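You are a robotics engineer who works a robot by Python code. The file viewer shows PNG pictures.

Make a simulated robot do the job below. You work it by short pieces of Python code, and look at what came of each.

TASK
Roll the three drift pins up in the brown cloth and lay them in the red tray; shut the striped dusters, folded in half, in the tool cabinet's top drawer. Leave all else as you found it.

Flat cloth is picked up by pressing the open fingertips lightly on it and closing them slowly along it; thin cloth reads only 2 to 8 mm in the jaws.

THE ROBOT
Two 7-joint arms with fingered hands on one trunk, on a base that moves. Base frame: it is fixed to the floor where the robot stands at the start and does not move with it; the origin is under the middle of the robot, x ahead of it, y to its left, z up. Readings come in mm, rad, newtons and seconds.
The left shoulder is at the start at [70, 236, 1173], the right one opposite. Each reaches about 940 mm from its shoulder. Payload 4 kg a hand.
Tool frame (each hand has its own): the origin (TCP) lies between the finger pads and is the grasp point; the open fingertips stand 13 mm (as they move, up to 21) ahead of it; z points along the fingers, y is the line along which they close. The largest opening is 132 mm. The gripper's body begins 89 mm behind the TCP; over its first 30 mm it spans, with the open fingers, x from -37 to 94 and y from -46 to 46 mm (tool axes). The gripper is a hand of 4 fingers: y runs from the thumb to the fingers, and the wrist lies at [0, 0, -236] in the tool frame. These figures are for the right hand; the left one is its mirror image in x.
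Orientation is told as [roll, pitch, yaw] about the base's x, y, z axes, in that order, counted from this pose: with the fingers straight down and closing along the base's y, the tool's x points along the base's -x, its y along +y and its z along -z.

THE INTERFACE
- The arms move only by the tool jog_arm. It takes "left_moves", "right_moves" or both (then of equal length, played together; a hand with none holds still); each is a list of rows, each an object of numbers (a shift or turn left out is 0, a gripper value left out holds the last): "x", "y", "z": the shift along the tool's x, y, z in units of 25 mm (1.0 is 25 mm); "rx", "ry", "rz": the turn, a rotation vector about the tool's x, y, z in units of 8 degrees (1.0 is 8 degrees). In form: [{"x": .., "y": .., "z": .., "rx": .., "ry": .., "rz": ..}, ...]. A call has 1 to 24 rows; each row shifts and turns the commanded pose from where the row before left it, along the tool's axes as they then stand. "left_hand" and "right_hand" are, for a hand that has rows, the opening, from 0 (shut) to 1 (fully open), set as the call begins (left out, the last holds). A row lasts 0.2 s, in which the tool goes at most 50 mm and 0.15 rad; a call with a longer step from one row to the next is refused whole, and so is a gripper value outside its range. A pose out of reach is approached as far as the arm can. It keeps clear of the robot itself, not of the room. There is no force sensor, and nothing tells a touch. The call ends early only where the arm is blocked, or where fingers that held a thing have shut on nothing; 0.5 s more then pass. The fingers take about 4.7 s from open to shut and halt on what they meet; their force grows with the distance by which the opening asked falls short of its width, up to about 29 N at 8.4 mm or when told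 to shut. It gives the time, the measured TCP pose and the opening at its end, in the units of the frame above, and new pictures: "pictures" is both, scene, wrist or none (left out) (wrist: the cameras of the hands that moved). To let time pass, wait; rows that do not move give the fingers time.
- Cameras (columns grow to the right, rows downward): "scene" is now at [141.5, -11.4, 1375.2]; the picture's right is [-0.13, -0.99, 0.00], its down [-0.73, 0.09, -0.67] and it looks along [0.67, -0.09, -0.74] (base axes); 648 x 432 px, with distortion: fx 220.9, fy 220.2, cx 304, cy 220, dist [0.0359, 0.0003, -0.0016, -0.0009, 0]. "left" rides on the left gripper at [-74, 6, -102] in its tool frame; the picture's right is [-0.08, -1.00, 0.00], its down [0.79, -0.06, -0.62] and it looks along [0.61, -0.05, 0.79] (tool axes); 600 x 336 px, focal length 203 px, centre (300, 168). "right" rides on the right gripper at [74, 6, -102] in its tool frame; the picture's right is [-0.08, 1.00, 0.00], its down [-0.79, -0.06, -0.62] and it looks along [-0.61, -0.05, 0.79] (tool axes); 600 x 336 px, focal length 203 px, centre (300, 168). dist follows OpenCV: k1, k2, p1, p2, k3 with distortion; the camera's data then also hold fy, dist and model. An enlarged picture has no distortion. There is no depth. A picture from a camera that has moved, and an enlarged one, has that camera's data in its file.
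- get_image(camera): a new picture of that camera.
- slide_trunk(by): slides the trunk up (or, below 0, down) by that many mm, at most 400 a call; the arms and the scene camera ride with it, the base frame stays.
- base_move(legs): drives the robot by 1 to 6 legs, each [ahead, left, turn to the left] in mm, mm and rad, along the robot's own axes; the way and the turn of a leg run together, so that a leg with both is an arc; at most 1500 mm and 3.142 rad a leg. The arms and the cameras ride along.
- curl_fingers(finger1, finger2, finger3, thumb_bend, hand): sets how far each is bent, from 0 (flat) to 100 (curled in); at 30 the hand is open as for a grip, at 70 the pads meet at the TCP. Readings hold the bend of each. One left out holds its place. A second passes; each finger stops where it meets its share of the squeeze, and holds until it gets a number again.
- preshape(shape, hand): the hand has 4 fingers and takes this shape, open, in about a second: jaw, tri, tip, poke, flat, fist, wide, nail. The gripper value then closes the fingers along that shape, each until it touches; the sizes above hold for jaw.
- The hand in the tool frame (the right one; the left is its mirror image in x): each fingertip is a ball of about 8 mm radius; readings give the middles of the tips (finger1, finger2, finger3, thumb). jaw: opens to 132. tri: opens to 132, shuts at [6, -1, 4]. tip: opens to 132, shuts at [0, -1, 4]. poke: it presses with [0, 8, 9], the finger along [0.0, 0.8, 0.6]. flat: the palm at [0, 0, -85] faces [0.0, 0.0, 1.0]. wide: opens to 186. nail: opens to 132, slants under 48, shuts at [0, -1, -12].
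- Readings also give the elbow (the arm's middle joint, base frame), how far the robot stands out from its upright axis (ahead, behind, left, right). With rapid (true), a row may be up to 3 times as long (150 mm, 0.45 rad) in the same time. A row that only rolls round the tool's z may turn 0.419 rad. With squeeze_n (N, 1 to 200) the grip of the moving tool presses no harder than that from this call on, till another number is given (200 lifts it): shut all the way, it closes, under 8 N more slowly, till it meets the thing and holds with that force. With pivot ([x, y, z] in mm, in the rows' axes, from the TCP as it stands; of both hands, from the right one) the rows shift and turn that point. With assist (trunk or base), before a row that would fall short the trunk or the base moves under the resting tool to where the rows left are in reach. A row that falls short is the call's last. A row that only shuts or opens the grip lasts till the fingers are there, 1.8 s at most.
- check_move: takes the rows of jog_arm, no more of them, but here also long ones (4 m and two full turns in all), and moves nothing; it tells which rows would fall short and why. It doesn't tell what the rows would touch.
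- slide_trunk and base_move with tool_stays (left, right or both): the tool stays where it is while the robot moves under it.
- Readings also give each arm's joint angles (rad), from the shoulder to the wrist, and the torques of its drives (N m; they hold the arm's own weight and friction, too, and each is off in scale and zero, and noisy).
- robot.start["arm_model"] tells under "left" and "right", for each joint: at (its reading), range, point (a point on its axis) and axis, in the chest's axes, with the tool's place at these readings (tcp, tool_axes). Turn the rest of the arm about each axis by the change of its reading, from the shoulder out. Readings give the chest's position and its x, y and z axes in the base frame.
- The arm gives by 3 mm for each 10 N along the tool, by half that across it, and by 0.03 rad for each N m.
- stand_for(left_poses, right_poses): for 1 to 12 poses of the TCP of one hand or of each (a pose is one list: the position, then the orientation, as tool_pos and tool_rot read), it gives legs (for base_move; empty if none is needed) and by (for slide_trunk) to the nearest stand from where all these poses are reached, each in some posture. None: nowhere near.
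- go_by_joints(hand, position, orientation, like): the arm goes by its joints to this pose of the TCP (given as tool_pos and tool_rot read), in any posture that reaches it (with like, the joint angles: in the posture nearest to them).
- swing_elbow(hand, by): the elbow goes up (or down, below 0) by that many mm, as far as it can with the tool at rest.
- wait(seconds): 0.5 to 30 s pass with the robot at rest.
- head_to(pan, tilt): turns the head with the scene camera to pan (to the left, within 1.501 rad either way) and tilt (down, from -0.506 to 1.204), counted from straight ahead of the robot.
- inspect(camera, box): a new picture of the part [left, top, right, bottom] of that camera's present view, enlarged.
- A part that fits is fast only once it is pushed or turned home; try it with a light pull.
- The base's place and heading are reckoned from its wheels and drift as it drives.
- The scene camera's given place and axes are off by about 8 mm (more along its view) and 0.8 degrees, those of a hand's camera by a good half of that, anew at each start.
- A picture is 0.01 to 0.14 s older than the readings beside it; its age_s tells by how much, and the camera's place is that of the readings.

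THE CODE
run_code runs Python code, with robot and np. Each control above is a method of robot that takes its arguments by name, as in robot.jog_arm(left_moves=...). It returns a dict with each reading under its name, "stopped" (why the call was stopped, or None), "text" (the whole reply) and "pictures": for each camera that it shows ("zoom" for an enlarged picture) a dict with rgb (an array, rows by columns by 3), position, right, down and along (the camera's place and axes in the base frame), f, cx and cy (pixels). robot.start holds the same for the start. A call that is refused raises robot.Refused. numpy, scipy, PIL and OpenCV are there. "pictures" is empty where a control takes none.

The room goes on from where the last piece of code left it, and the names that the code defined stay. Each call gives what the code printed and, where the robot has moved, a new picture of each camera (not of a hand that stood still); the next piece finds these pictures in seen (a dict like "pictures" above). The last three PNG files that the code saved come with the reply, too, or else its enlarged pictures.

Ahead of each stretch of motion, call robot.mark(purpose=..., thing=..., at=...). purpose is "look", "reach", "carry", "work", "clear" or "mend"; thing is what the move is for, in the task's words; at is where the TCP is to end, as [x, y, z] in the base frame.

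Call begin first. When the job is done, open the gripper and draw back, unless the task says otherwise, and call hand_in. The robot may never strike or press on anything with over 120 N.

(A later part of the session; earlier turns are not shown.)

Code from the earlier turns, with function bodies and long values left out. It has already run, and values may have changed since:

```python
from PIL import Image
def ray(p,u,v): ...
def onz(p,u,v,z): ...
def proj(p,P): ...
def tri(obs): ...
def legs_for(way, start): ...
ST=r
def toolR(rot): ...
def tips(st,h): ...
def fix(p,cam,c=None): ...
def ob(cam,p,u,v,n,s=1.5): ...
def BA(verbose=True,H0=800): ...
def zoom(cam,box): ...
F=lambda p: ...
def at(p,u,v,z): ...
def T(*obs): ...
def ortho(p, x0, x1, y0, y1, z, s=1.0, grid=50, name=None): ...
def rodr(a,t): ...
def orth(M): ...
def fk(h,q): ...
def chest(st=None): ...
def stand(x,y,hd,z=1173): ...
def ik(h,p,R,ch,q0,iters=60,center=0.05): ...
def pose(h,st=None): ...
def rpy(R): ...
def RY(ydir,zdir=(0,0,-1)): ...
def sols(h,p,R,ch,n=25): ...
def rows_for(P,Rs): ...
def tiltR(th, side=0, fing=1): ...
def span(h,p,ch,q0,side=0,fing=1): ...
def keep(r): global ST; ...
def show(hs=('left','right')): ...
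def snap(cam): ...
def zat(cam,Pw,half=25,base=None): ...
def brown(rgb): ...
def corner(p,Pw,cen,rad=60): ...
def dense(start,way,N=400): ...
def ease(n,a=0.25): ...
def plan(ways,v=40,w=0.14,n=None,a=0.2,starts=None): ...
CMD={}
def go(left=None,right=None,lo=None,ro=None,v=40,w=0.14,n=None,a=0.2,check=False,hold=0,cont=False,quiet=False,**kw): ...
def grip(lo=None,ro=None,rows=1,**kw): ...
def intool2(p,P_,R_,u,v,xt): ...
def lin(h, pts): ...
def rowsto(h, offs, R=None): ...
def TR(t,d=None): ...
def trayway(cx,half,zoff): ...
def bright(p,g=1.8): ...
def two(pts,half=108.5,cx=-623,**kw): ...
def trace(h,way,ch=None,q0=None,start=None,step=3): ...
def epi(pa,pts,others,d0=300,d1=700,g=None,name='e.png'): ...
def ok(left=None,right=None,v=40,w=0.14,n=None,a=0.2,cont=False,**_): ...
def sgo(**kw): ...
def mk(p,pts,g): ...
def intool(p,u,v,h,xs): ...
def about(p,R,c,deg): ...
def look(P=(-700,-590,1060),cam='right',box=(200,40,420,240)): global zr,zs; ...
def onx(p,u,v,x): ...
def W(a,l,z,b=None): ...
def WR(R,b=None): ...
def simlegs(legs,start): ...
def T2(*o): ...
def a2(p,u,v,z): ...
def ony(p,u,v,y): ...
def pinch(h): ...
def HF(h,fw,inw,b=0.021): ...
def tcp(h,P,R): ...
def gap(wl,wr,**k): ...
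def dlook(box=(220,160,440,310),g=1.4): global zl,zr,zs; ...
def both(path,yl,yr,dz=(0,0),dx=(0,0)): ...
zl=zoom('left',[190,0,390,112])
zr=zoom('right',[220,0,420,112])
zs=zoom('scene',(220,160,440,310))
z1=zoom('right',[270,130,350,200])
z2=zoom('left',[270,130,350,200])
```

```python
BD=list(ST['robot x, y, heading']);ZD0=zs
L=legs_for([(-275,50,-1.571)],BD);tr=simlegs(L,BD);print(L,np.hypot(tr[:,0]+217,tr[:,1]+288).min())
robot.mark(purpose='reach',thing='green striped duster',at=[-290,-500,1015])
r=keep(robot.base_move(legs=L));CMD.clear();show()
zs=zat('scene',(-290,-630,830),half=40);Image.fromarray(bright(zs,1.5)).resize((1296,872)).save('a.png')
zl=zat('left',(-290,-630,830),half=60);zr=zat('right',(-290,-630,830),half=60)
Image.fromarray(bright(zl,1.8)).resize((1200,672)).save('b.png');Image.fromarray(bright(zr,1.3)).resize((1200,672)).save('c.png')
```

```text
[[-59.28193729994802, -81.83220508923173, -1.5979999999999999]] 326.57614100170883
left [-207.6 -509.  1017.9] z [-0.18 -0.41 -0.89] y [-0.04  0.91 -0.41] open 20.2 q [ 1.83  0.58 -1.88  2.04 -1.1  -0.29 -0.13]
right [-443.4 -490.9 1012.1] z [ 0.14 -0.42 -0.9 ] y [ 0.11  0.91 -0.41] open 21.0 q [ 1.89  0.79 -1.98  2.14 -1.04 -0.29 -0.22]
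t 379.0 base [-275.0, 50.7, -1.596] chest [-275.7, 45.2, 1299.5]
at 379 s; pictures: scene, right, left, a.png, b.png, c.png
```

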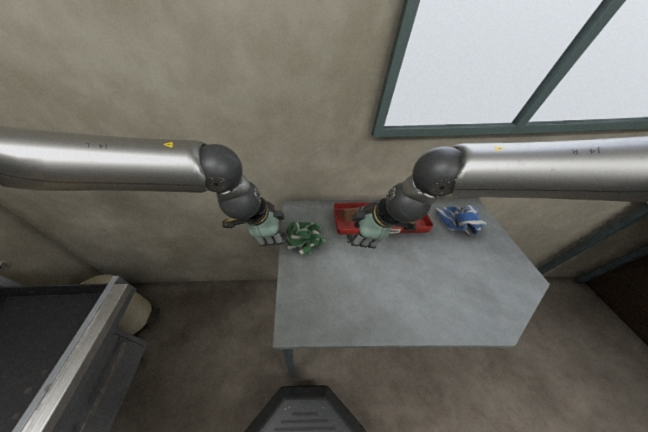

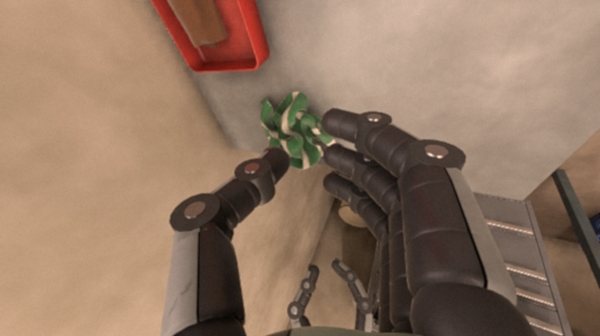

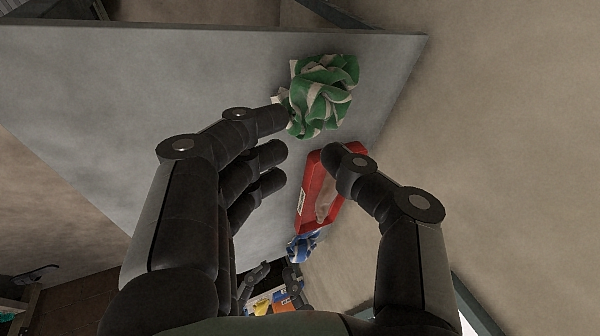

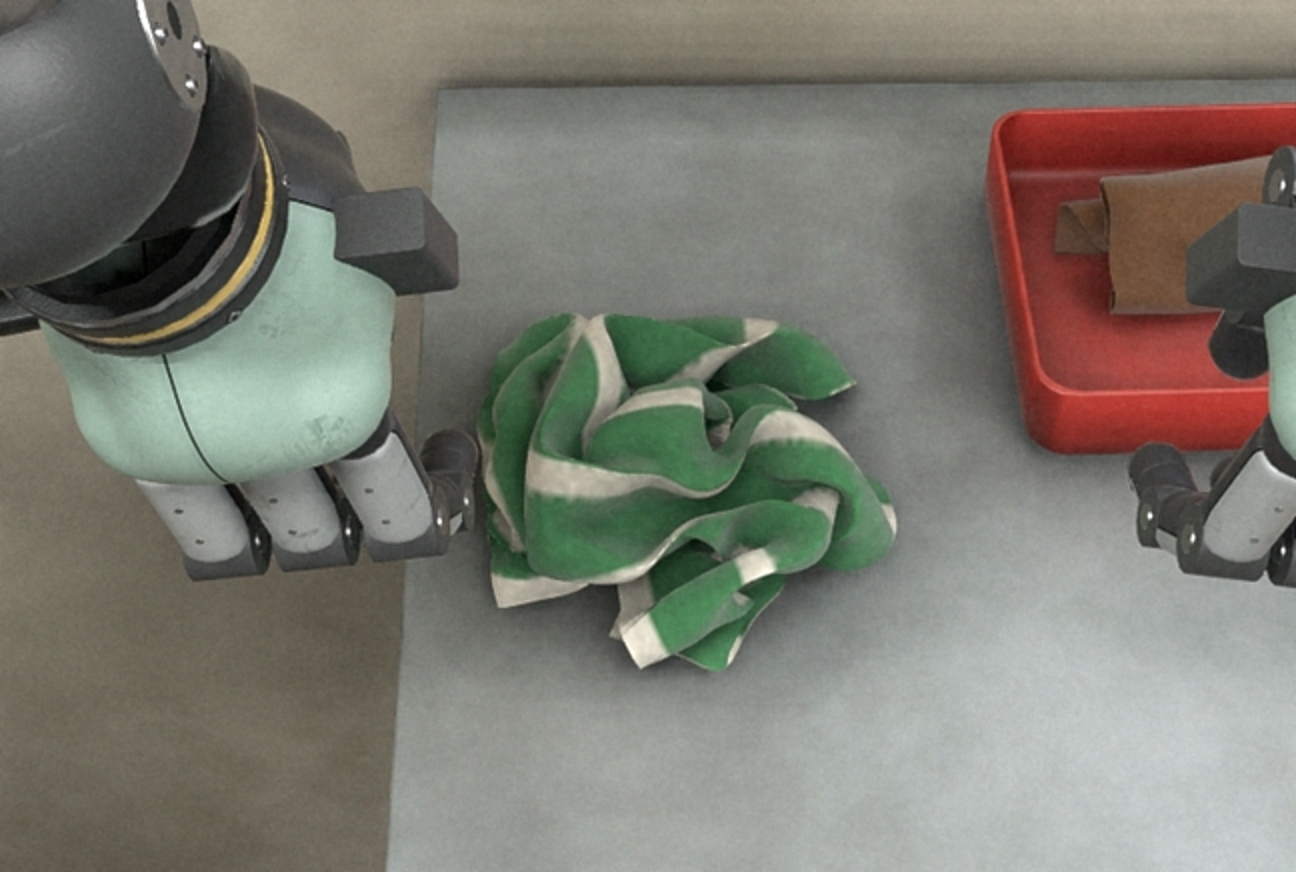

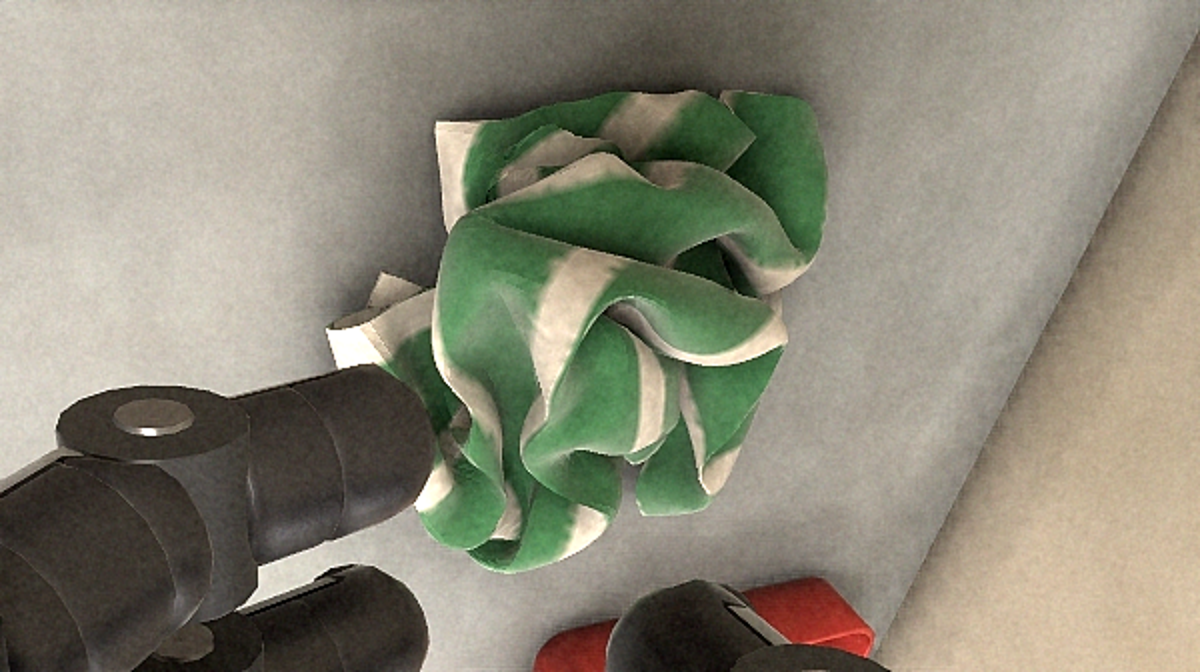

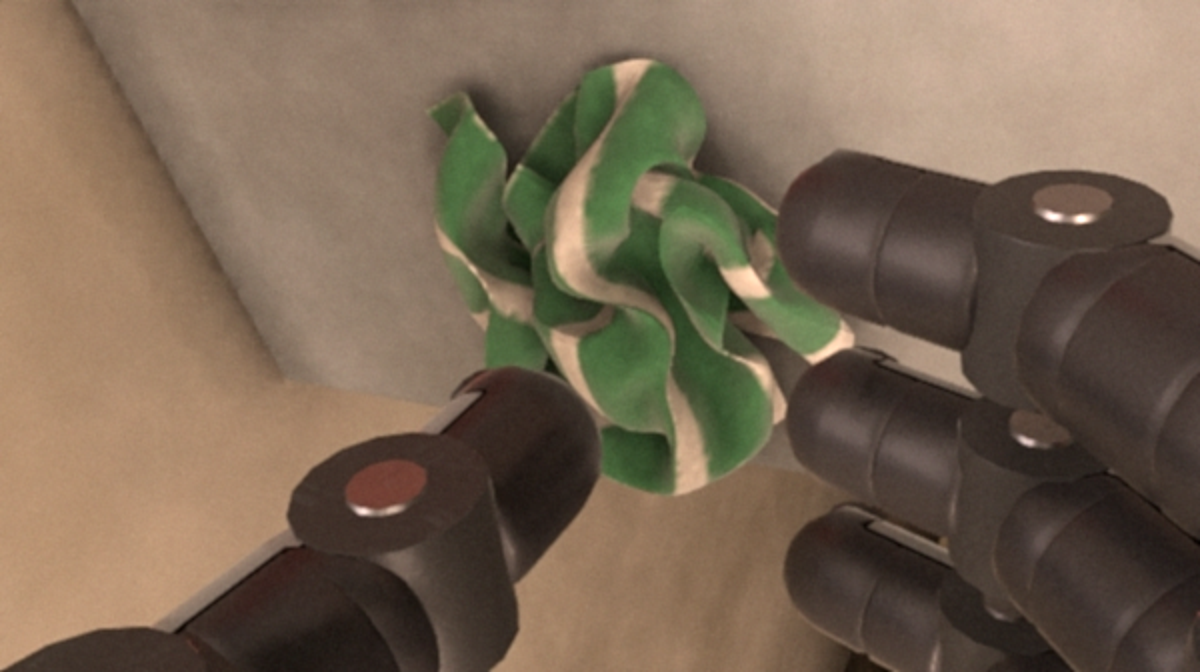

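```python
Zs,Zl,Zr=zs,zl,zr
c1=T2((Zs,498,607),(Zl,436,122));c2=T2((Zs,857,383),(Zr,465,93));c2b=T2((Zs,857,383),(Zr,430,110));c3=T2((Zs,640,667),(Zl,327,328))
print(c1,c2,c2b,c3)
a=[zat('scene',c1[0],half=12),zat('scene',c2[0],half=12)]
b=[zat('left',c1[0]+(-10,-10,0),half=22),zat('left',c2[0],half=22)]
c=[zat('right',c3[0],half=22),zat('right',c2[0],half=22)]
Image.fromarray(np.hstack([bright(p,1.4) for p in a])).save('a.png')
Image.fromarray(np.hstack([bright(p,1.5) for p in b])).save('b.png')
Image.fromarray(np.hstack([bright(p,1.4) for p in c])).save('c.png')
```

```text
(array([-236.174, -580.193,  804.902]), array([3.3, 3.3])) (array([-370.55 , -669.853,  810.094]), array([0., 0.])) (array([-370.417, -671.817,  817.485]), array([6.2, 6.2])) (array([-285.819, -549.121,  811.359]), array([3.3, 3.3]))
at 379 s; pictures: a.png, b.png, c.png
```

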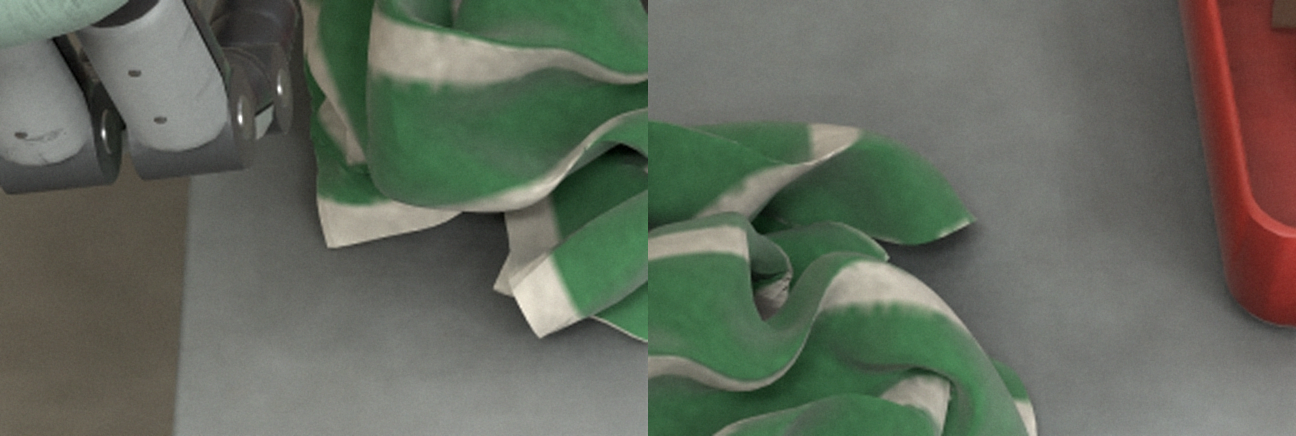

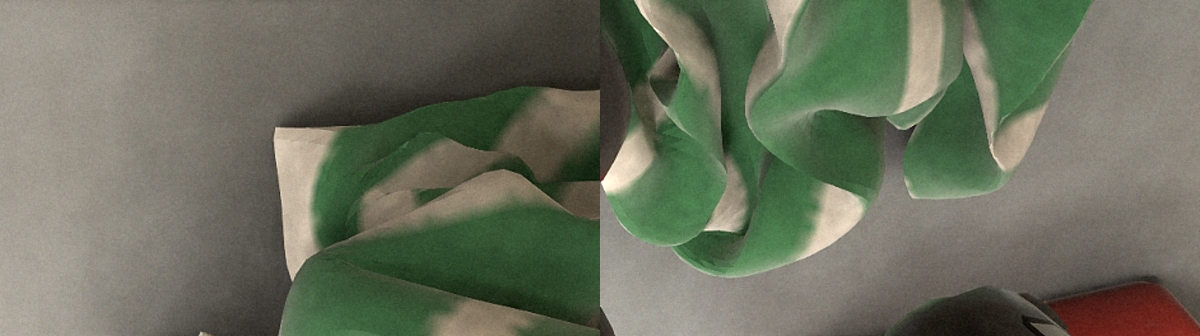

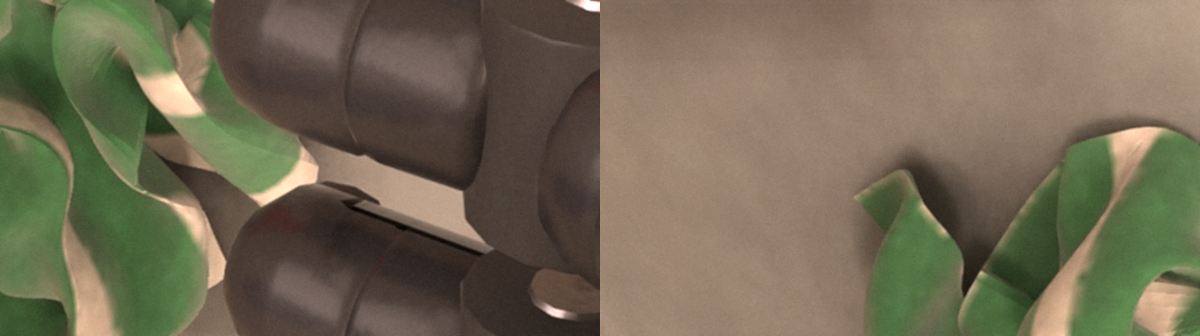

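```python
for nm,a,b_,c in (('stripe left crest',(530,452),(590,250),(690,490)),('stripe left crest near',(526,490),(562,252),None),('bulb top stripe',(700,395),(655,445),None),('S ridge',(720,487),(525,455),(672,350)),('right arch',(790,412),(600,515),(550,250)),('far left',(597,318),(785,335),None)):
    print(nm,T2((Zs,*a),(Zl,*b_)),T2((Zs,*a),(Zr,*c)) if c else '')
im=ortho(Zs,-400,-200,-730,-530,840,s=4,grid=20);im2=ortho(Zl,-400,-200,-730,-530,840,s=4,grid=20)
Image.fromarray(np.hstack([bright({'rgb':im},1.4),bright({'rgb':im2},1.6)])).save('a.png')
```

```text
stripe left crest (array([-248.461, -604.279,  857.406]), array([0.4, 0.4])) (array([-249.261, -596.514,  860.236]), array([4.8, 4.8]))
stripe left crest near (array([-247.744, -594.256,  854.723]), array([3.1, 3.1])) 
bulb top stripe (array([-308.903, -633.464,  856.268]), array([3.6, 3.6])) 
S ridge (array([-314.637, -599.315,  844.645]), array([2.1, 2.1])) (array([-313.546, -587.507,  856.564]), array([0.3, 0.3]))
right arch (array([-340.833, -628.481,  847.676]), array([1.3, 1.3])) (array([-340.599, -626.898,  847.885]), array([0.2, 0.2]))
far left (array([-272.773, -661.45 ,  865.52 ]), array([2.4, 2.4]))
at 379 s; pictures: a.png
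```

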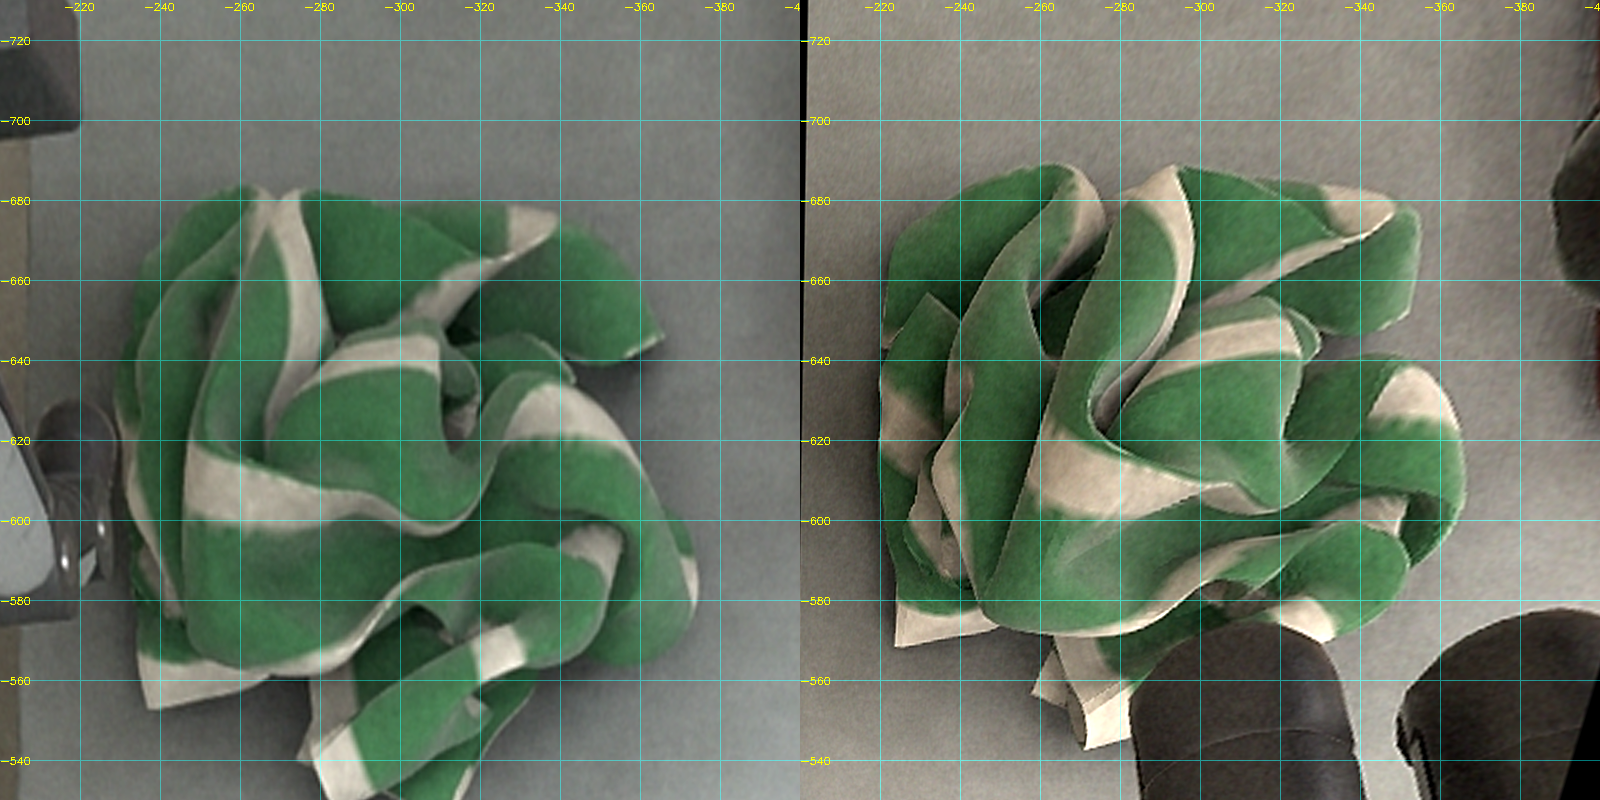

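```python
Rp=RY((0,1,0),(-0.2,-0.2,-1));tp=np.array([-290,-606,841.])
wl=[(tp-70*Rp[:,2],Rp),(tp,Rp)];q=trace('left',wl)
RhL3=RY((0,1,0),(-0.55,-0.15,-0.82))
wl2=[((-292,-590,960),Rp),((-330,-500,1200),RhL3),((-360,-450,1285),RhL3)];trace('left',wl2,q0=q,start=wl[-1])
robot.mark(purpose='reach',thing='green striped duster',at=tp.tolist())
sgo(left=wl,lo=58,v=24)
print(tips(ST,'left').round(0))
zs=zat('scene',(-290,-620,840),half=30);Image.fromarray(bright(zs,1.5)).resize((972,654)).save('a.png')
```

```text
left worst 0.0 margin 0.34 q [ 1.33  0.15 -1.68  1.01 -1.05 -0.14 -0.71] elbow [ -27. -363. 1215.]
left worst 0.0 margin 0.31 q [ 2.16  0.46 -1.58  1.81 -1.03  0.45  0.15] elbow [  78. -299. 1480.]
left 11 rows -> [-291.2 -606.1  841.5] err [-1.2 -0.1  0.5] 0.004 open 57.3 q [ 1.49  0.13 -1.99  1.11 -0.88  0.04 -0.49]
[[-271. -571.  826.]
 [-293. -571.  830.]
 [-316. -571.  834.]
 [-290. -644.  845.]]
at 382 s; pictures: scene, left, a.png
```

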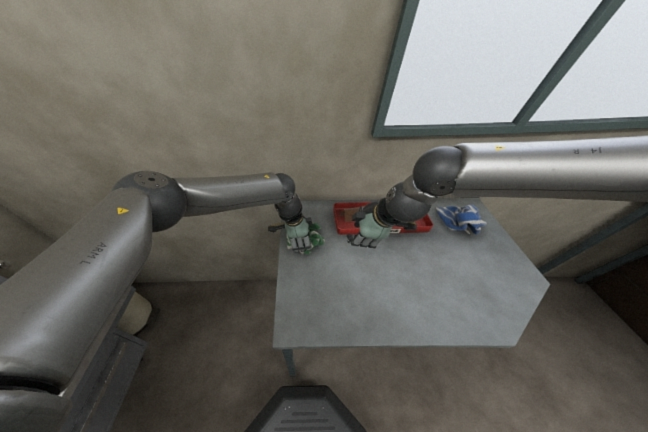

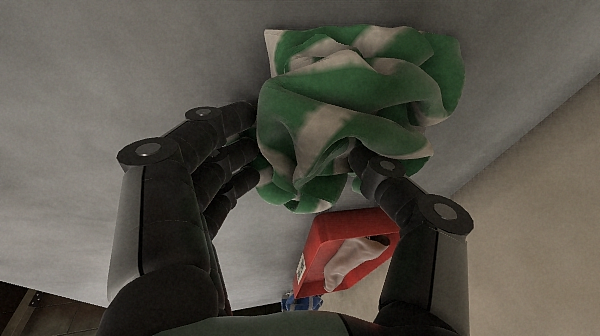

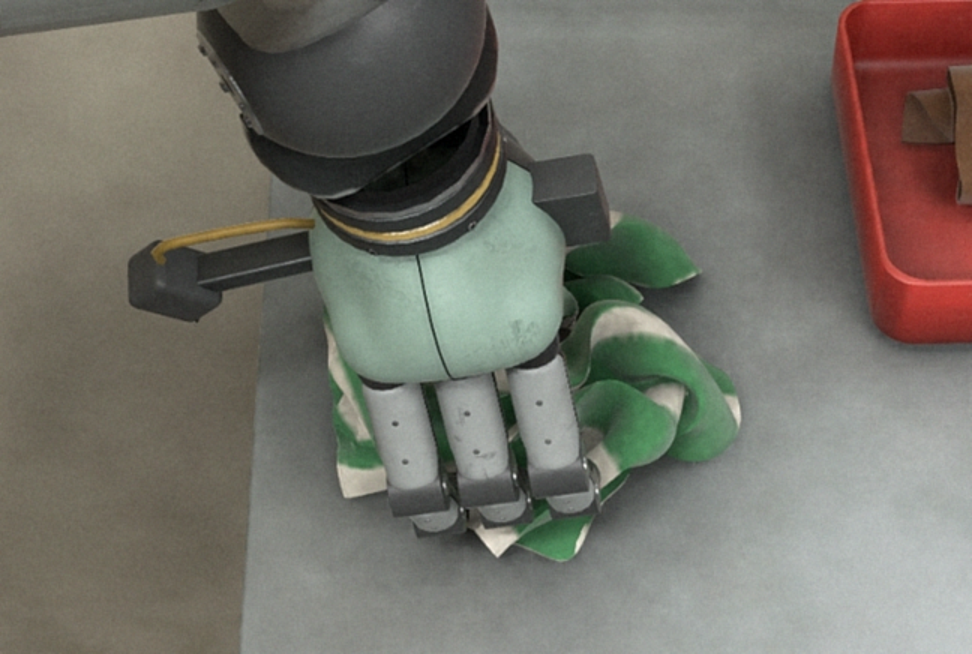

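```python
grip(lo=0,rows=1,squeeze_n=16)
print(ST['left_bend'],ST['left_fingertips'])
RgR2=RY((0,1,0),(1,0.05,0.12))
wr=[((-520,-470,1030),RY((0,1,0),(0.7,-0.2,-0.6))),((-545,-450,1030),RgR2)]
trace('right',wr)
robot.mark(purpose='work',thing='green striped duster, lift it to hang free',at=[-360,-450,1285])
sgo(left=wl2,right=wr,v=32,cont=True,hold=3)
print(ST['left_bend'],ST['left_fingertips'])
zs=zoom('scene',[240,130,460,330]);Image.fromarray(bright(zs,1.4)).resize((1296,872)).save('a.png')
zr=snap('right');Image.fromarray(bright(zr,1.3)).resize((1200,672)).save('b.png')
```

```text
open 0.0 21.0 t 384.8
[74.0, 69.0, 74.0, 69.0] [[-22.6, -2.6, 3.8], [0.0, 9.2, 7.5], [22.6, -2.4, 4.0], [0.0, -11.1, 3.6]]
right worst 0.0 margin 0.34 q [ 0.9   1.08 -1.34  1.28 -0.45  1.5  -0.91] elbow [-810. -161. 1187.]
left 20 rows -> [-360.7 -449.6 1284.8] err [-0.7  0.4 -0.2] 0.006 open 0.0 q [ 2.03  0.45 -1.39  1.8  -1.2   0.38  0.09]
right 20 rows -> [-544.7 -449.8 1029.6] err [ 0.3  0.2 -0.4] 0.006 open 21.0 q [ 0.9   1.11 -1.47  1.32  0.12  1.49 -0.47]
[74.0, 69.0, 74.0, 69.0] [[-23.4, -2.5, 3.7], [0.0, 9.2, 7.5], [22.6, -2.4, 4.0], [0.0, -9.6, 2.8]]
at 390 s; pictures: scene, right, left, a.png, b.png
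```

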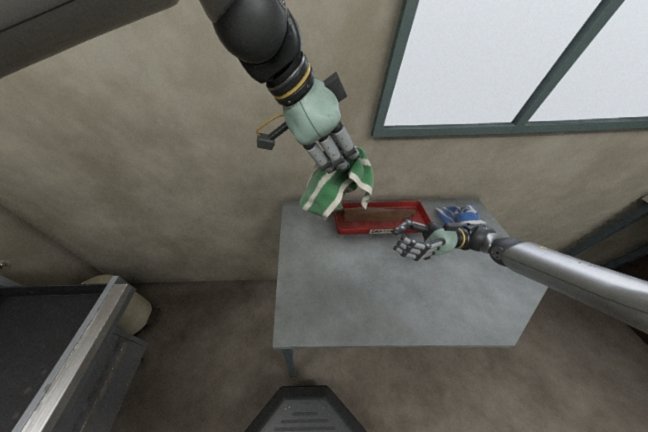

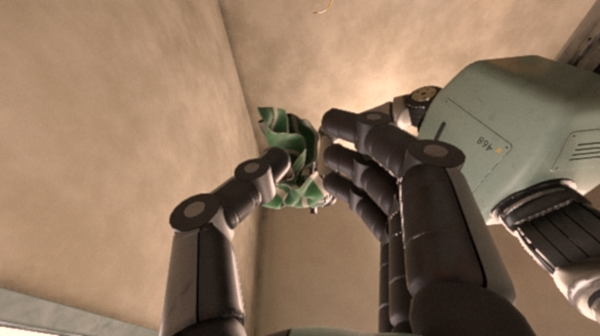

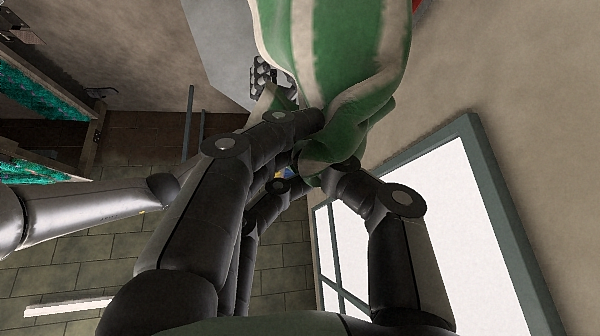

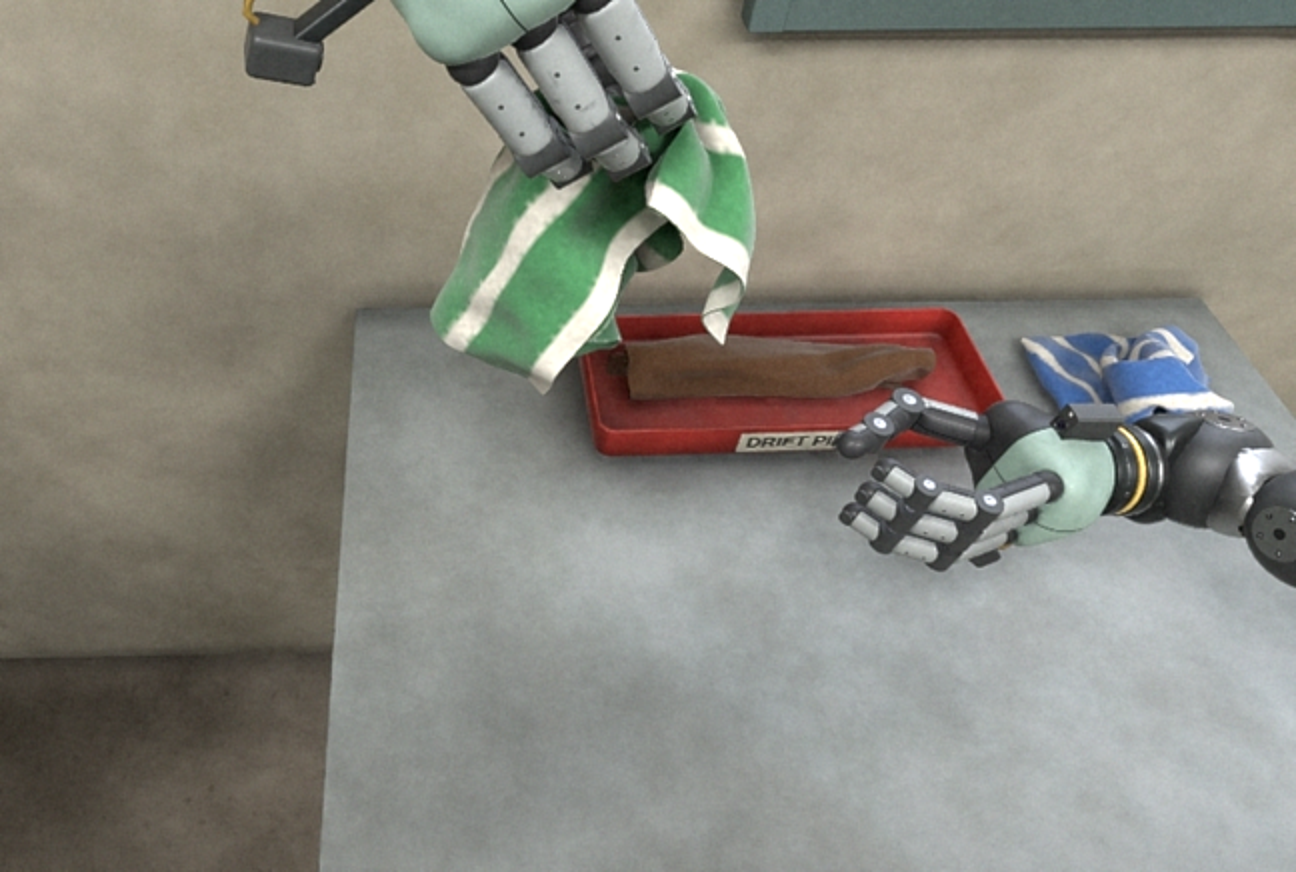

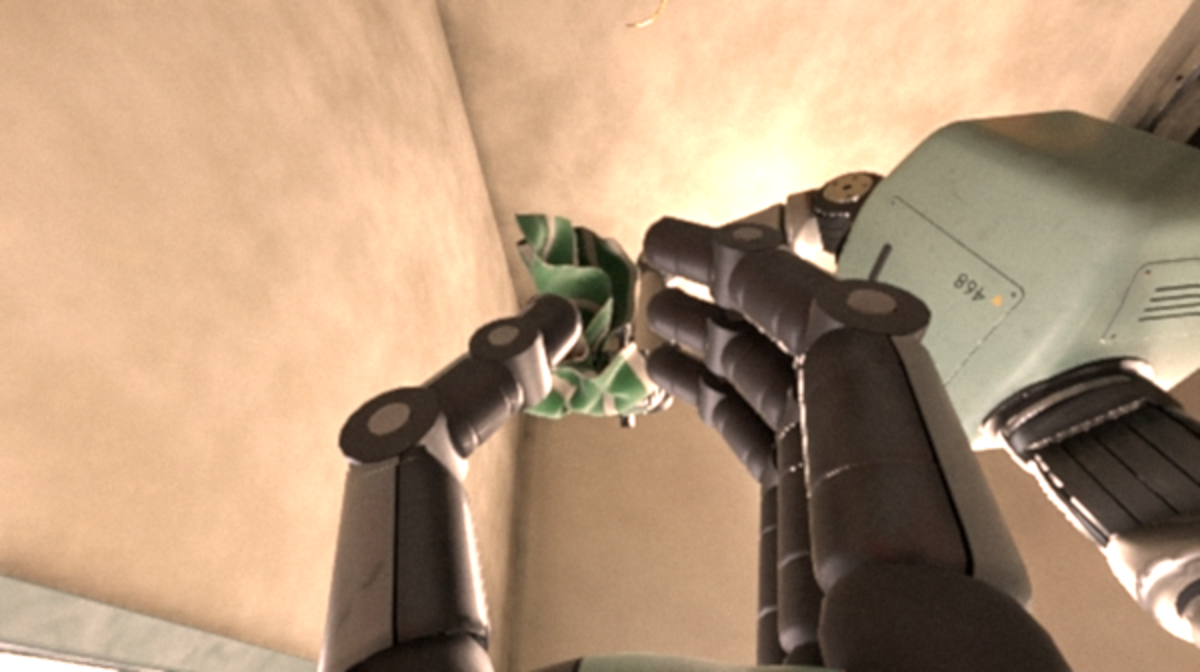

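```python
zs=zoom('scene',[285,140,390,225]);zr=zoom('right',[235,95,350,215])
Image.fromarray(bright(zs,1.4)).resize((1296,872)).save('a.png');Image.fromarray(bright(zr,1.4)).resize((1200,672)).save('b.png')
zl=zoom('left',[210,0,450,135]);Image.fromarray(bright(zl,1.6)).resize((1200,672)).save('c.png')
```

```text
at 390 s; pictures: a.png, b.png, c.png
```

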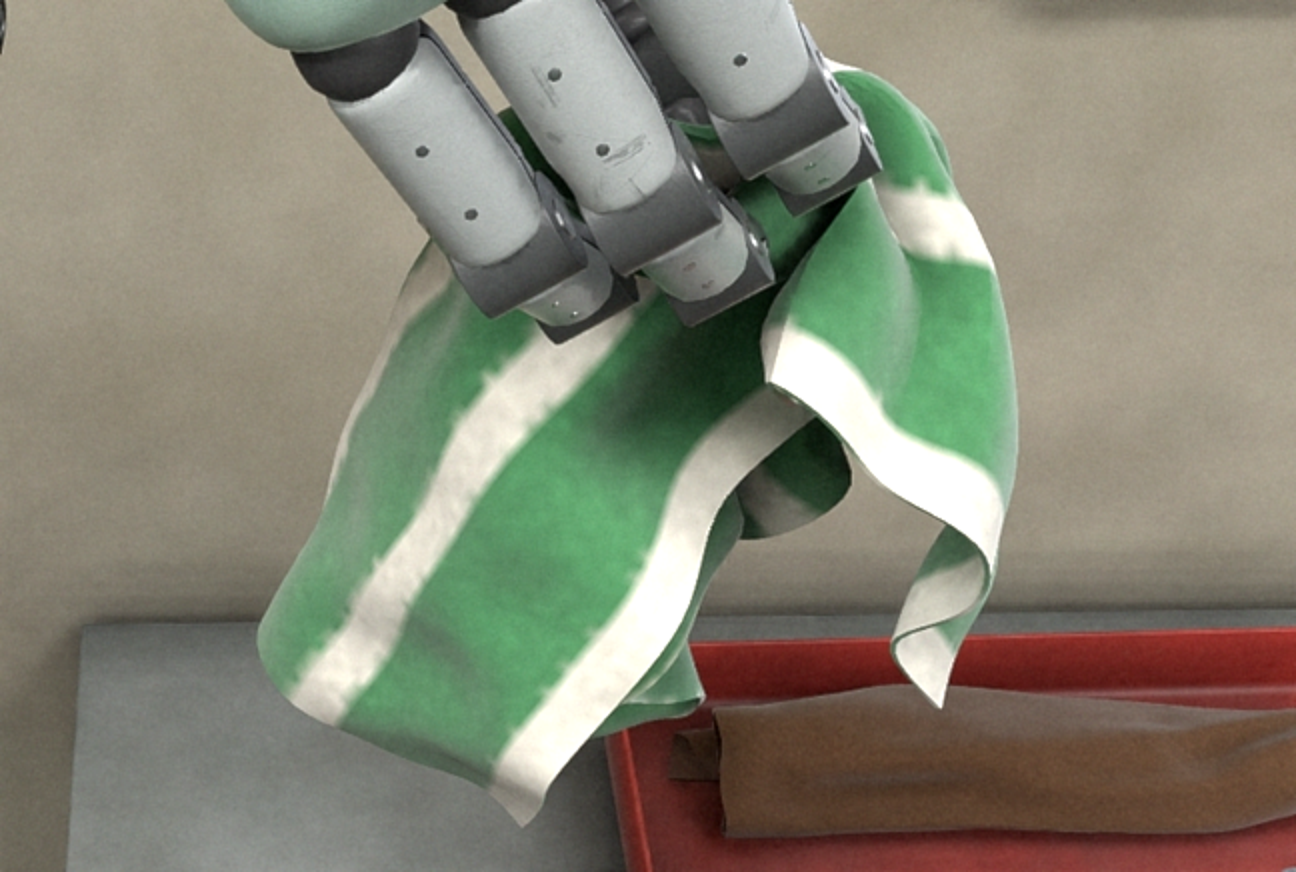

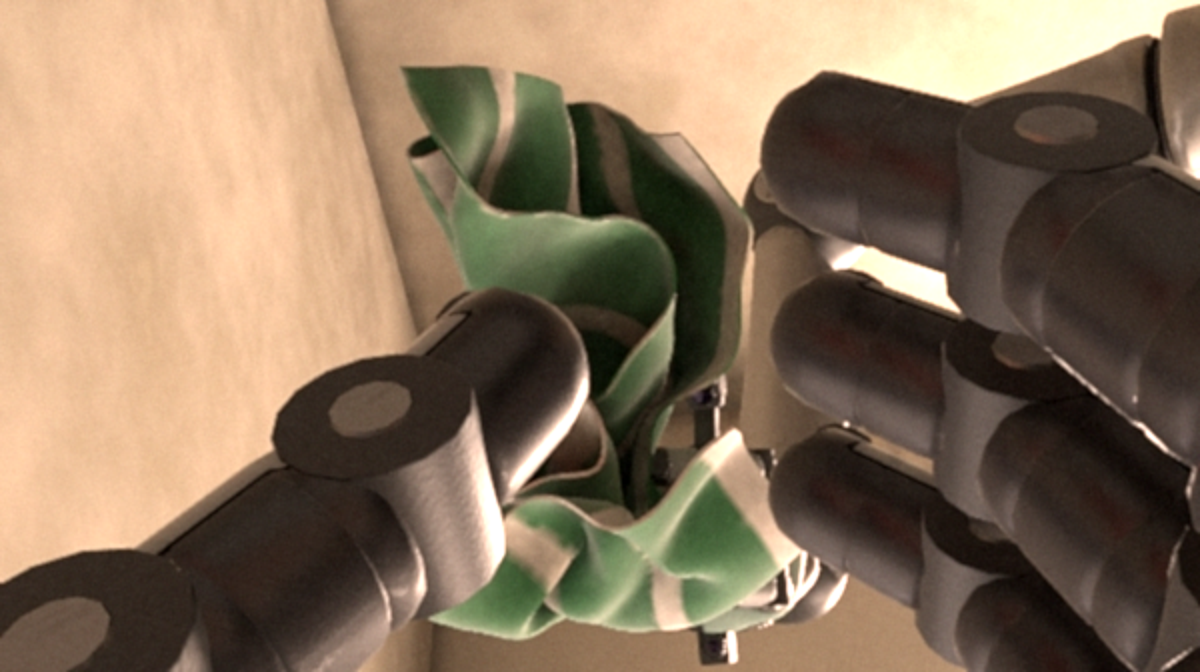

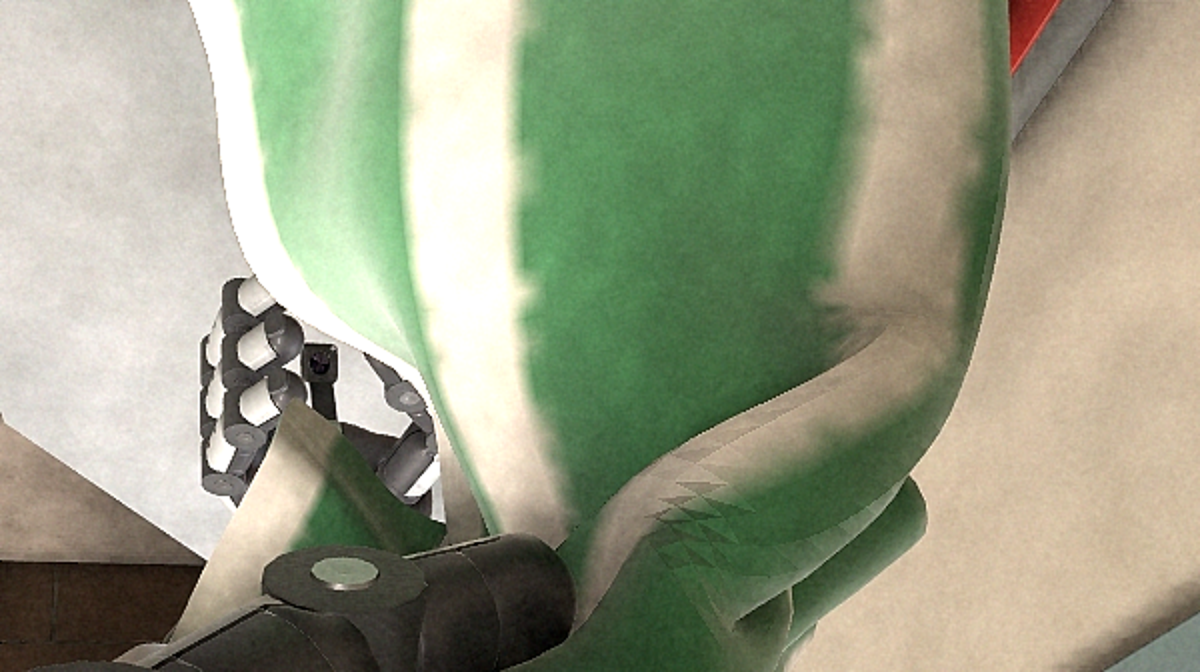

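```python
print('W1',T2((zs,524,826),(zr,680,133)),T2((zs,524,826),(zr,650,135)))
print('W1 short edge stripe',T2((zs,315,712),(zr,598,104)))
print('W1 long edge',T2((zs,680,630),(zr,750,230)))
print('W2',T2((zs,941,708),(zr,733,430)),T2((zs,941,708),(zl,295,400)),T2((zr,733,430),(zl,295,400)))
print('W2 short',T2((zl,445,530),(zr,650,515)))
epi(zs,[(524/2,826/2),(315/2,712/2),(600/2,735/2),(700/2,705/2),(892/2,645/2)],[zr,zl],d0=380,d1=620,g={'scene':1.3,'right':1.5,'left':1.6})
```

```text
W1 (array([-342.52 , -438.413, 1120.032]), array([0.7, 0.7])) (array([-344.49 , -445.435, 1116.044]), array([2.2, 2.2]))
W1 short edge stripe (array([-295.34 , -462.57 , 1134.591]), array([0.8, 0.8]))
W1 long edge (array([-363.054, -430.73 , 1163.271]), array([21., 21.]))
W2 (array([-429.096, -433.882, 1159.214]), array([1.5, 1.5])) (array([-428.571, -429.429, 1167.669]), array([1.9, 1.9])) (array([-368.393, -428.28 , 1221.201]), array([1.3, 1.3]))
W2 short (array([-405.595, -457.044, 1217.076]), array([1., 1.]))
at 390 s; pictures: e.png
```

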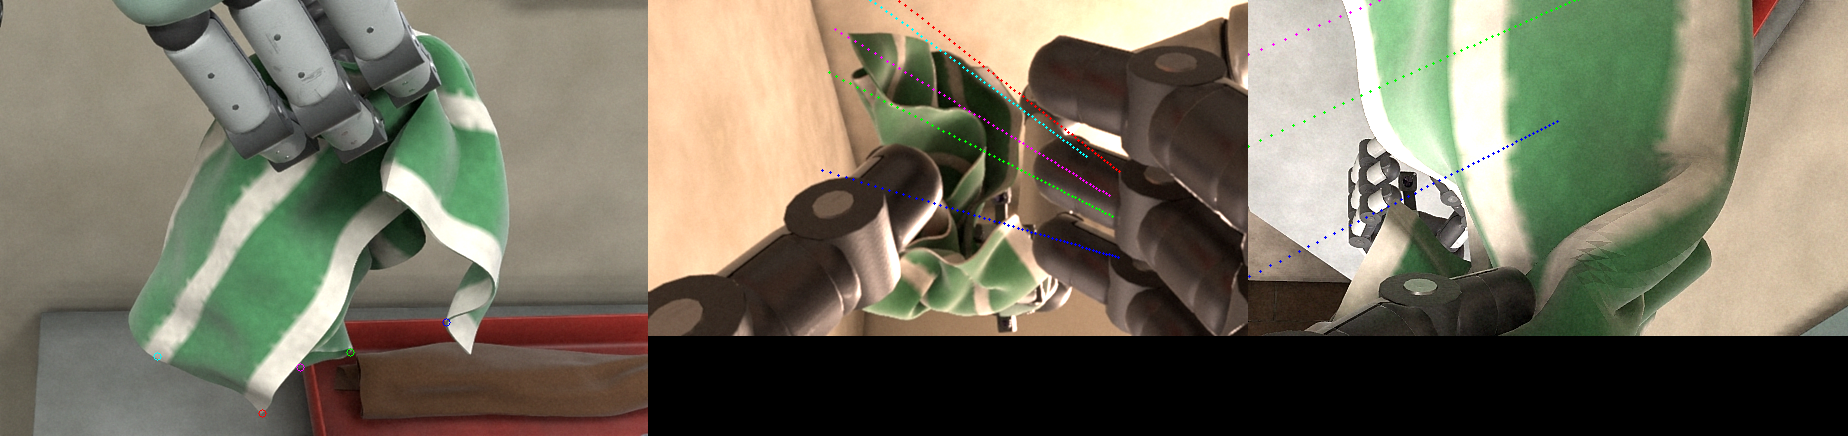

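```python
pL,RL_=CMD['left']
for deg,pos in ((-60,(-380,-470,1270)),(-75,(-380,-470,1250)),(-90,(-380,-470,1250))):
    way=[(pL+(np.array(pos)-pL)*k/3,rodr([0,0,1],np.radians(deg*k/3))@RL_) for k in (1,2,3)]
    print(deg);trace('left',way);print(ok(left=way,cont=True))
z1=zoom('scene',[350,185,386,215]);z2=zoom('right',[295,160,335,200]);z3=zoom('left',[235,70,315,135])
Image.fromarray(bright(z1,1.2)).save('a.png');Image.fromarray(np.hstack([bright(z2,1.2),bright(z3,1.6)])).save('b.png')
```

```text
-60
left worst 0.0 margin 0.41 q [ 2.25  0.02 -2.11  1.11 -0.84  1.39 -1.02] elbow [ -69. -306. 1505.]
True
-75
left worst 0.0 margin 0.25 q [ 2.24 -0.09 -2.31  1.02 -0.52  1.58 -1.05] elbow [-106. -306. 1497.]
True
-90
left worst 0.0 margin 0.15 q [ 2.17 -0.16 -2.42  0.88  0.07  1.76 -0.76] elbow [-126. -316. 1474.]
True
at 390 s; pictures: scene, a.png, b.png
```

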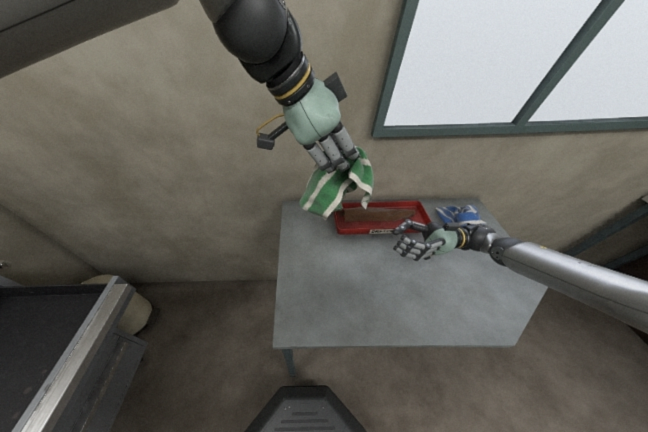

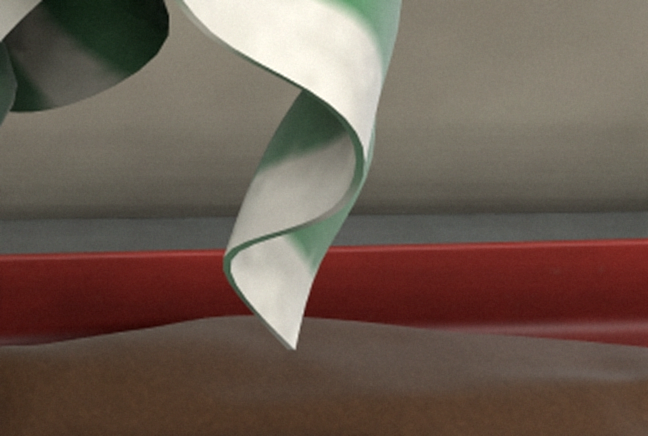

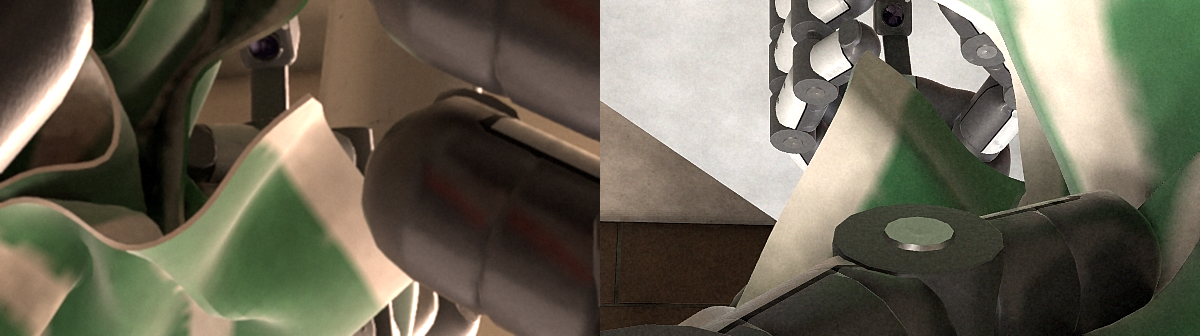

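```python
pos=np.array((-380,-490,1270.));deg=-80
wl=[(pL+(pos-pL)*k/4,rodr([0,0,1],np.radians(deg*k/4))@RL_) for k in (1,2,3,4)]
trace('left',wl)
W2p=pos+rodr([0,0,1],np.radians(deg))@(np.array((-429,-432,1163.))-pL);print(W2p)
for el,yw in ((25,0),(35,0),(35,-0.15)):
    Rg=RY((0,1,0),(np.cos(np.radians(el)),yw,np.sin(np.radians(el))))
    wr=[(W2p+(0,0,24)-90*Rg[:,2],Rg),(W2p+(0,0,24),Rg)];trace('right',wr);print(ok(right=wr,cont=True))
```

```text
left worst 0.0 margin 0.17 q [ 2.17 -0.12 -2.38  0.84  0.06  1.74 -0.62] elbow [-113. -319. 1473.]
[-374.255 -418.923 1148.   ]
right worst 0.0 margin 0.51 q [ 0.55  1.   -0.96  1.87  0.13  1.01 -0.35] elbow [-796. -132. 1131.]
True
right worst 0.0 margin 0.51 q [ 0.41  0.87 -0.84  1.81  0.16  1.09 -0.34] elbow [-767. -124. 1085.]
True
right worst 0.0 margin 0.51 q [ 0.32  0.92 -0.82  1.92  0.26  0.92 -0.33] elbow [-778. -100. 1088.]
True
at 390 s; pictures: scene
```

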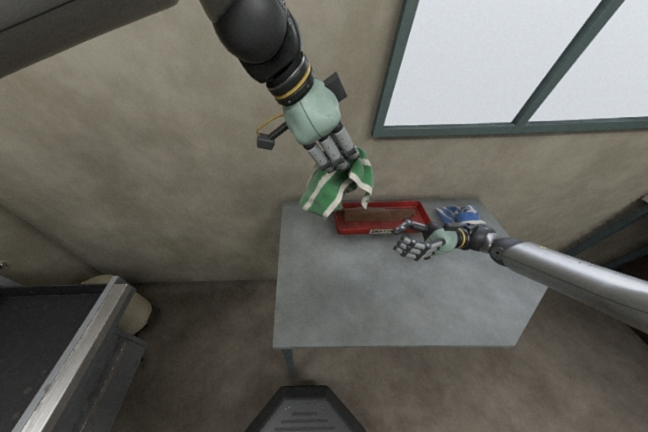

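```python
Rg=RY((0,1,0),(np.cos(np.radians(35)),0,np.sin(np.radians(35))))
wr=[(W2p+(0,0,24)-88*Rg[:,2],Rg)]
robot.mark(purpose='reach',thing='green striped duster, first corner',at=(W2p+(0,0,24)).round().tolist())
sgo(left=wl,right=wr,ro=34,v=30,w=0.135,cont=True,hold=3)
zs=zat('scene',W2p+(-25,0,10),half=42);zr=zoom('right',[200,60,420,240])
Image.fromarray(bright(zs,1.3)).resize((1296,872)).save('a.png');Image.fromarray(bright(zr,1.3)).resize((1200,672)).save('b.png')
```

```text
left 15 rows -> [-381.7 -489.9 1270.4] err [-1.7  0.1  0.4] 0.006 open 0.0 q [ 2.22 -0.23 -2.44  0.78 -0.59  1.8  -1.24]
right 15 rows -> [-445.3 -418.6 1122. ] err [1.  0.3 0.5] 0.004 open 34.6 q [ 0.33  0.92 -0.81  1.65  0.3   1.32 -0.24]
at 394 s; pictures: scene, right, left, a.png, b.png
```

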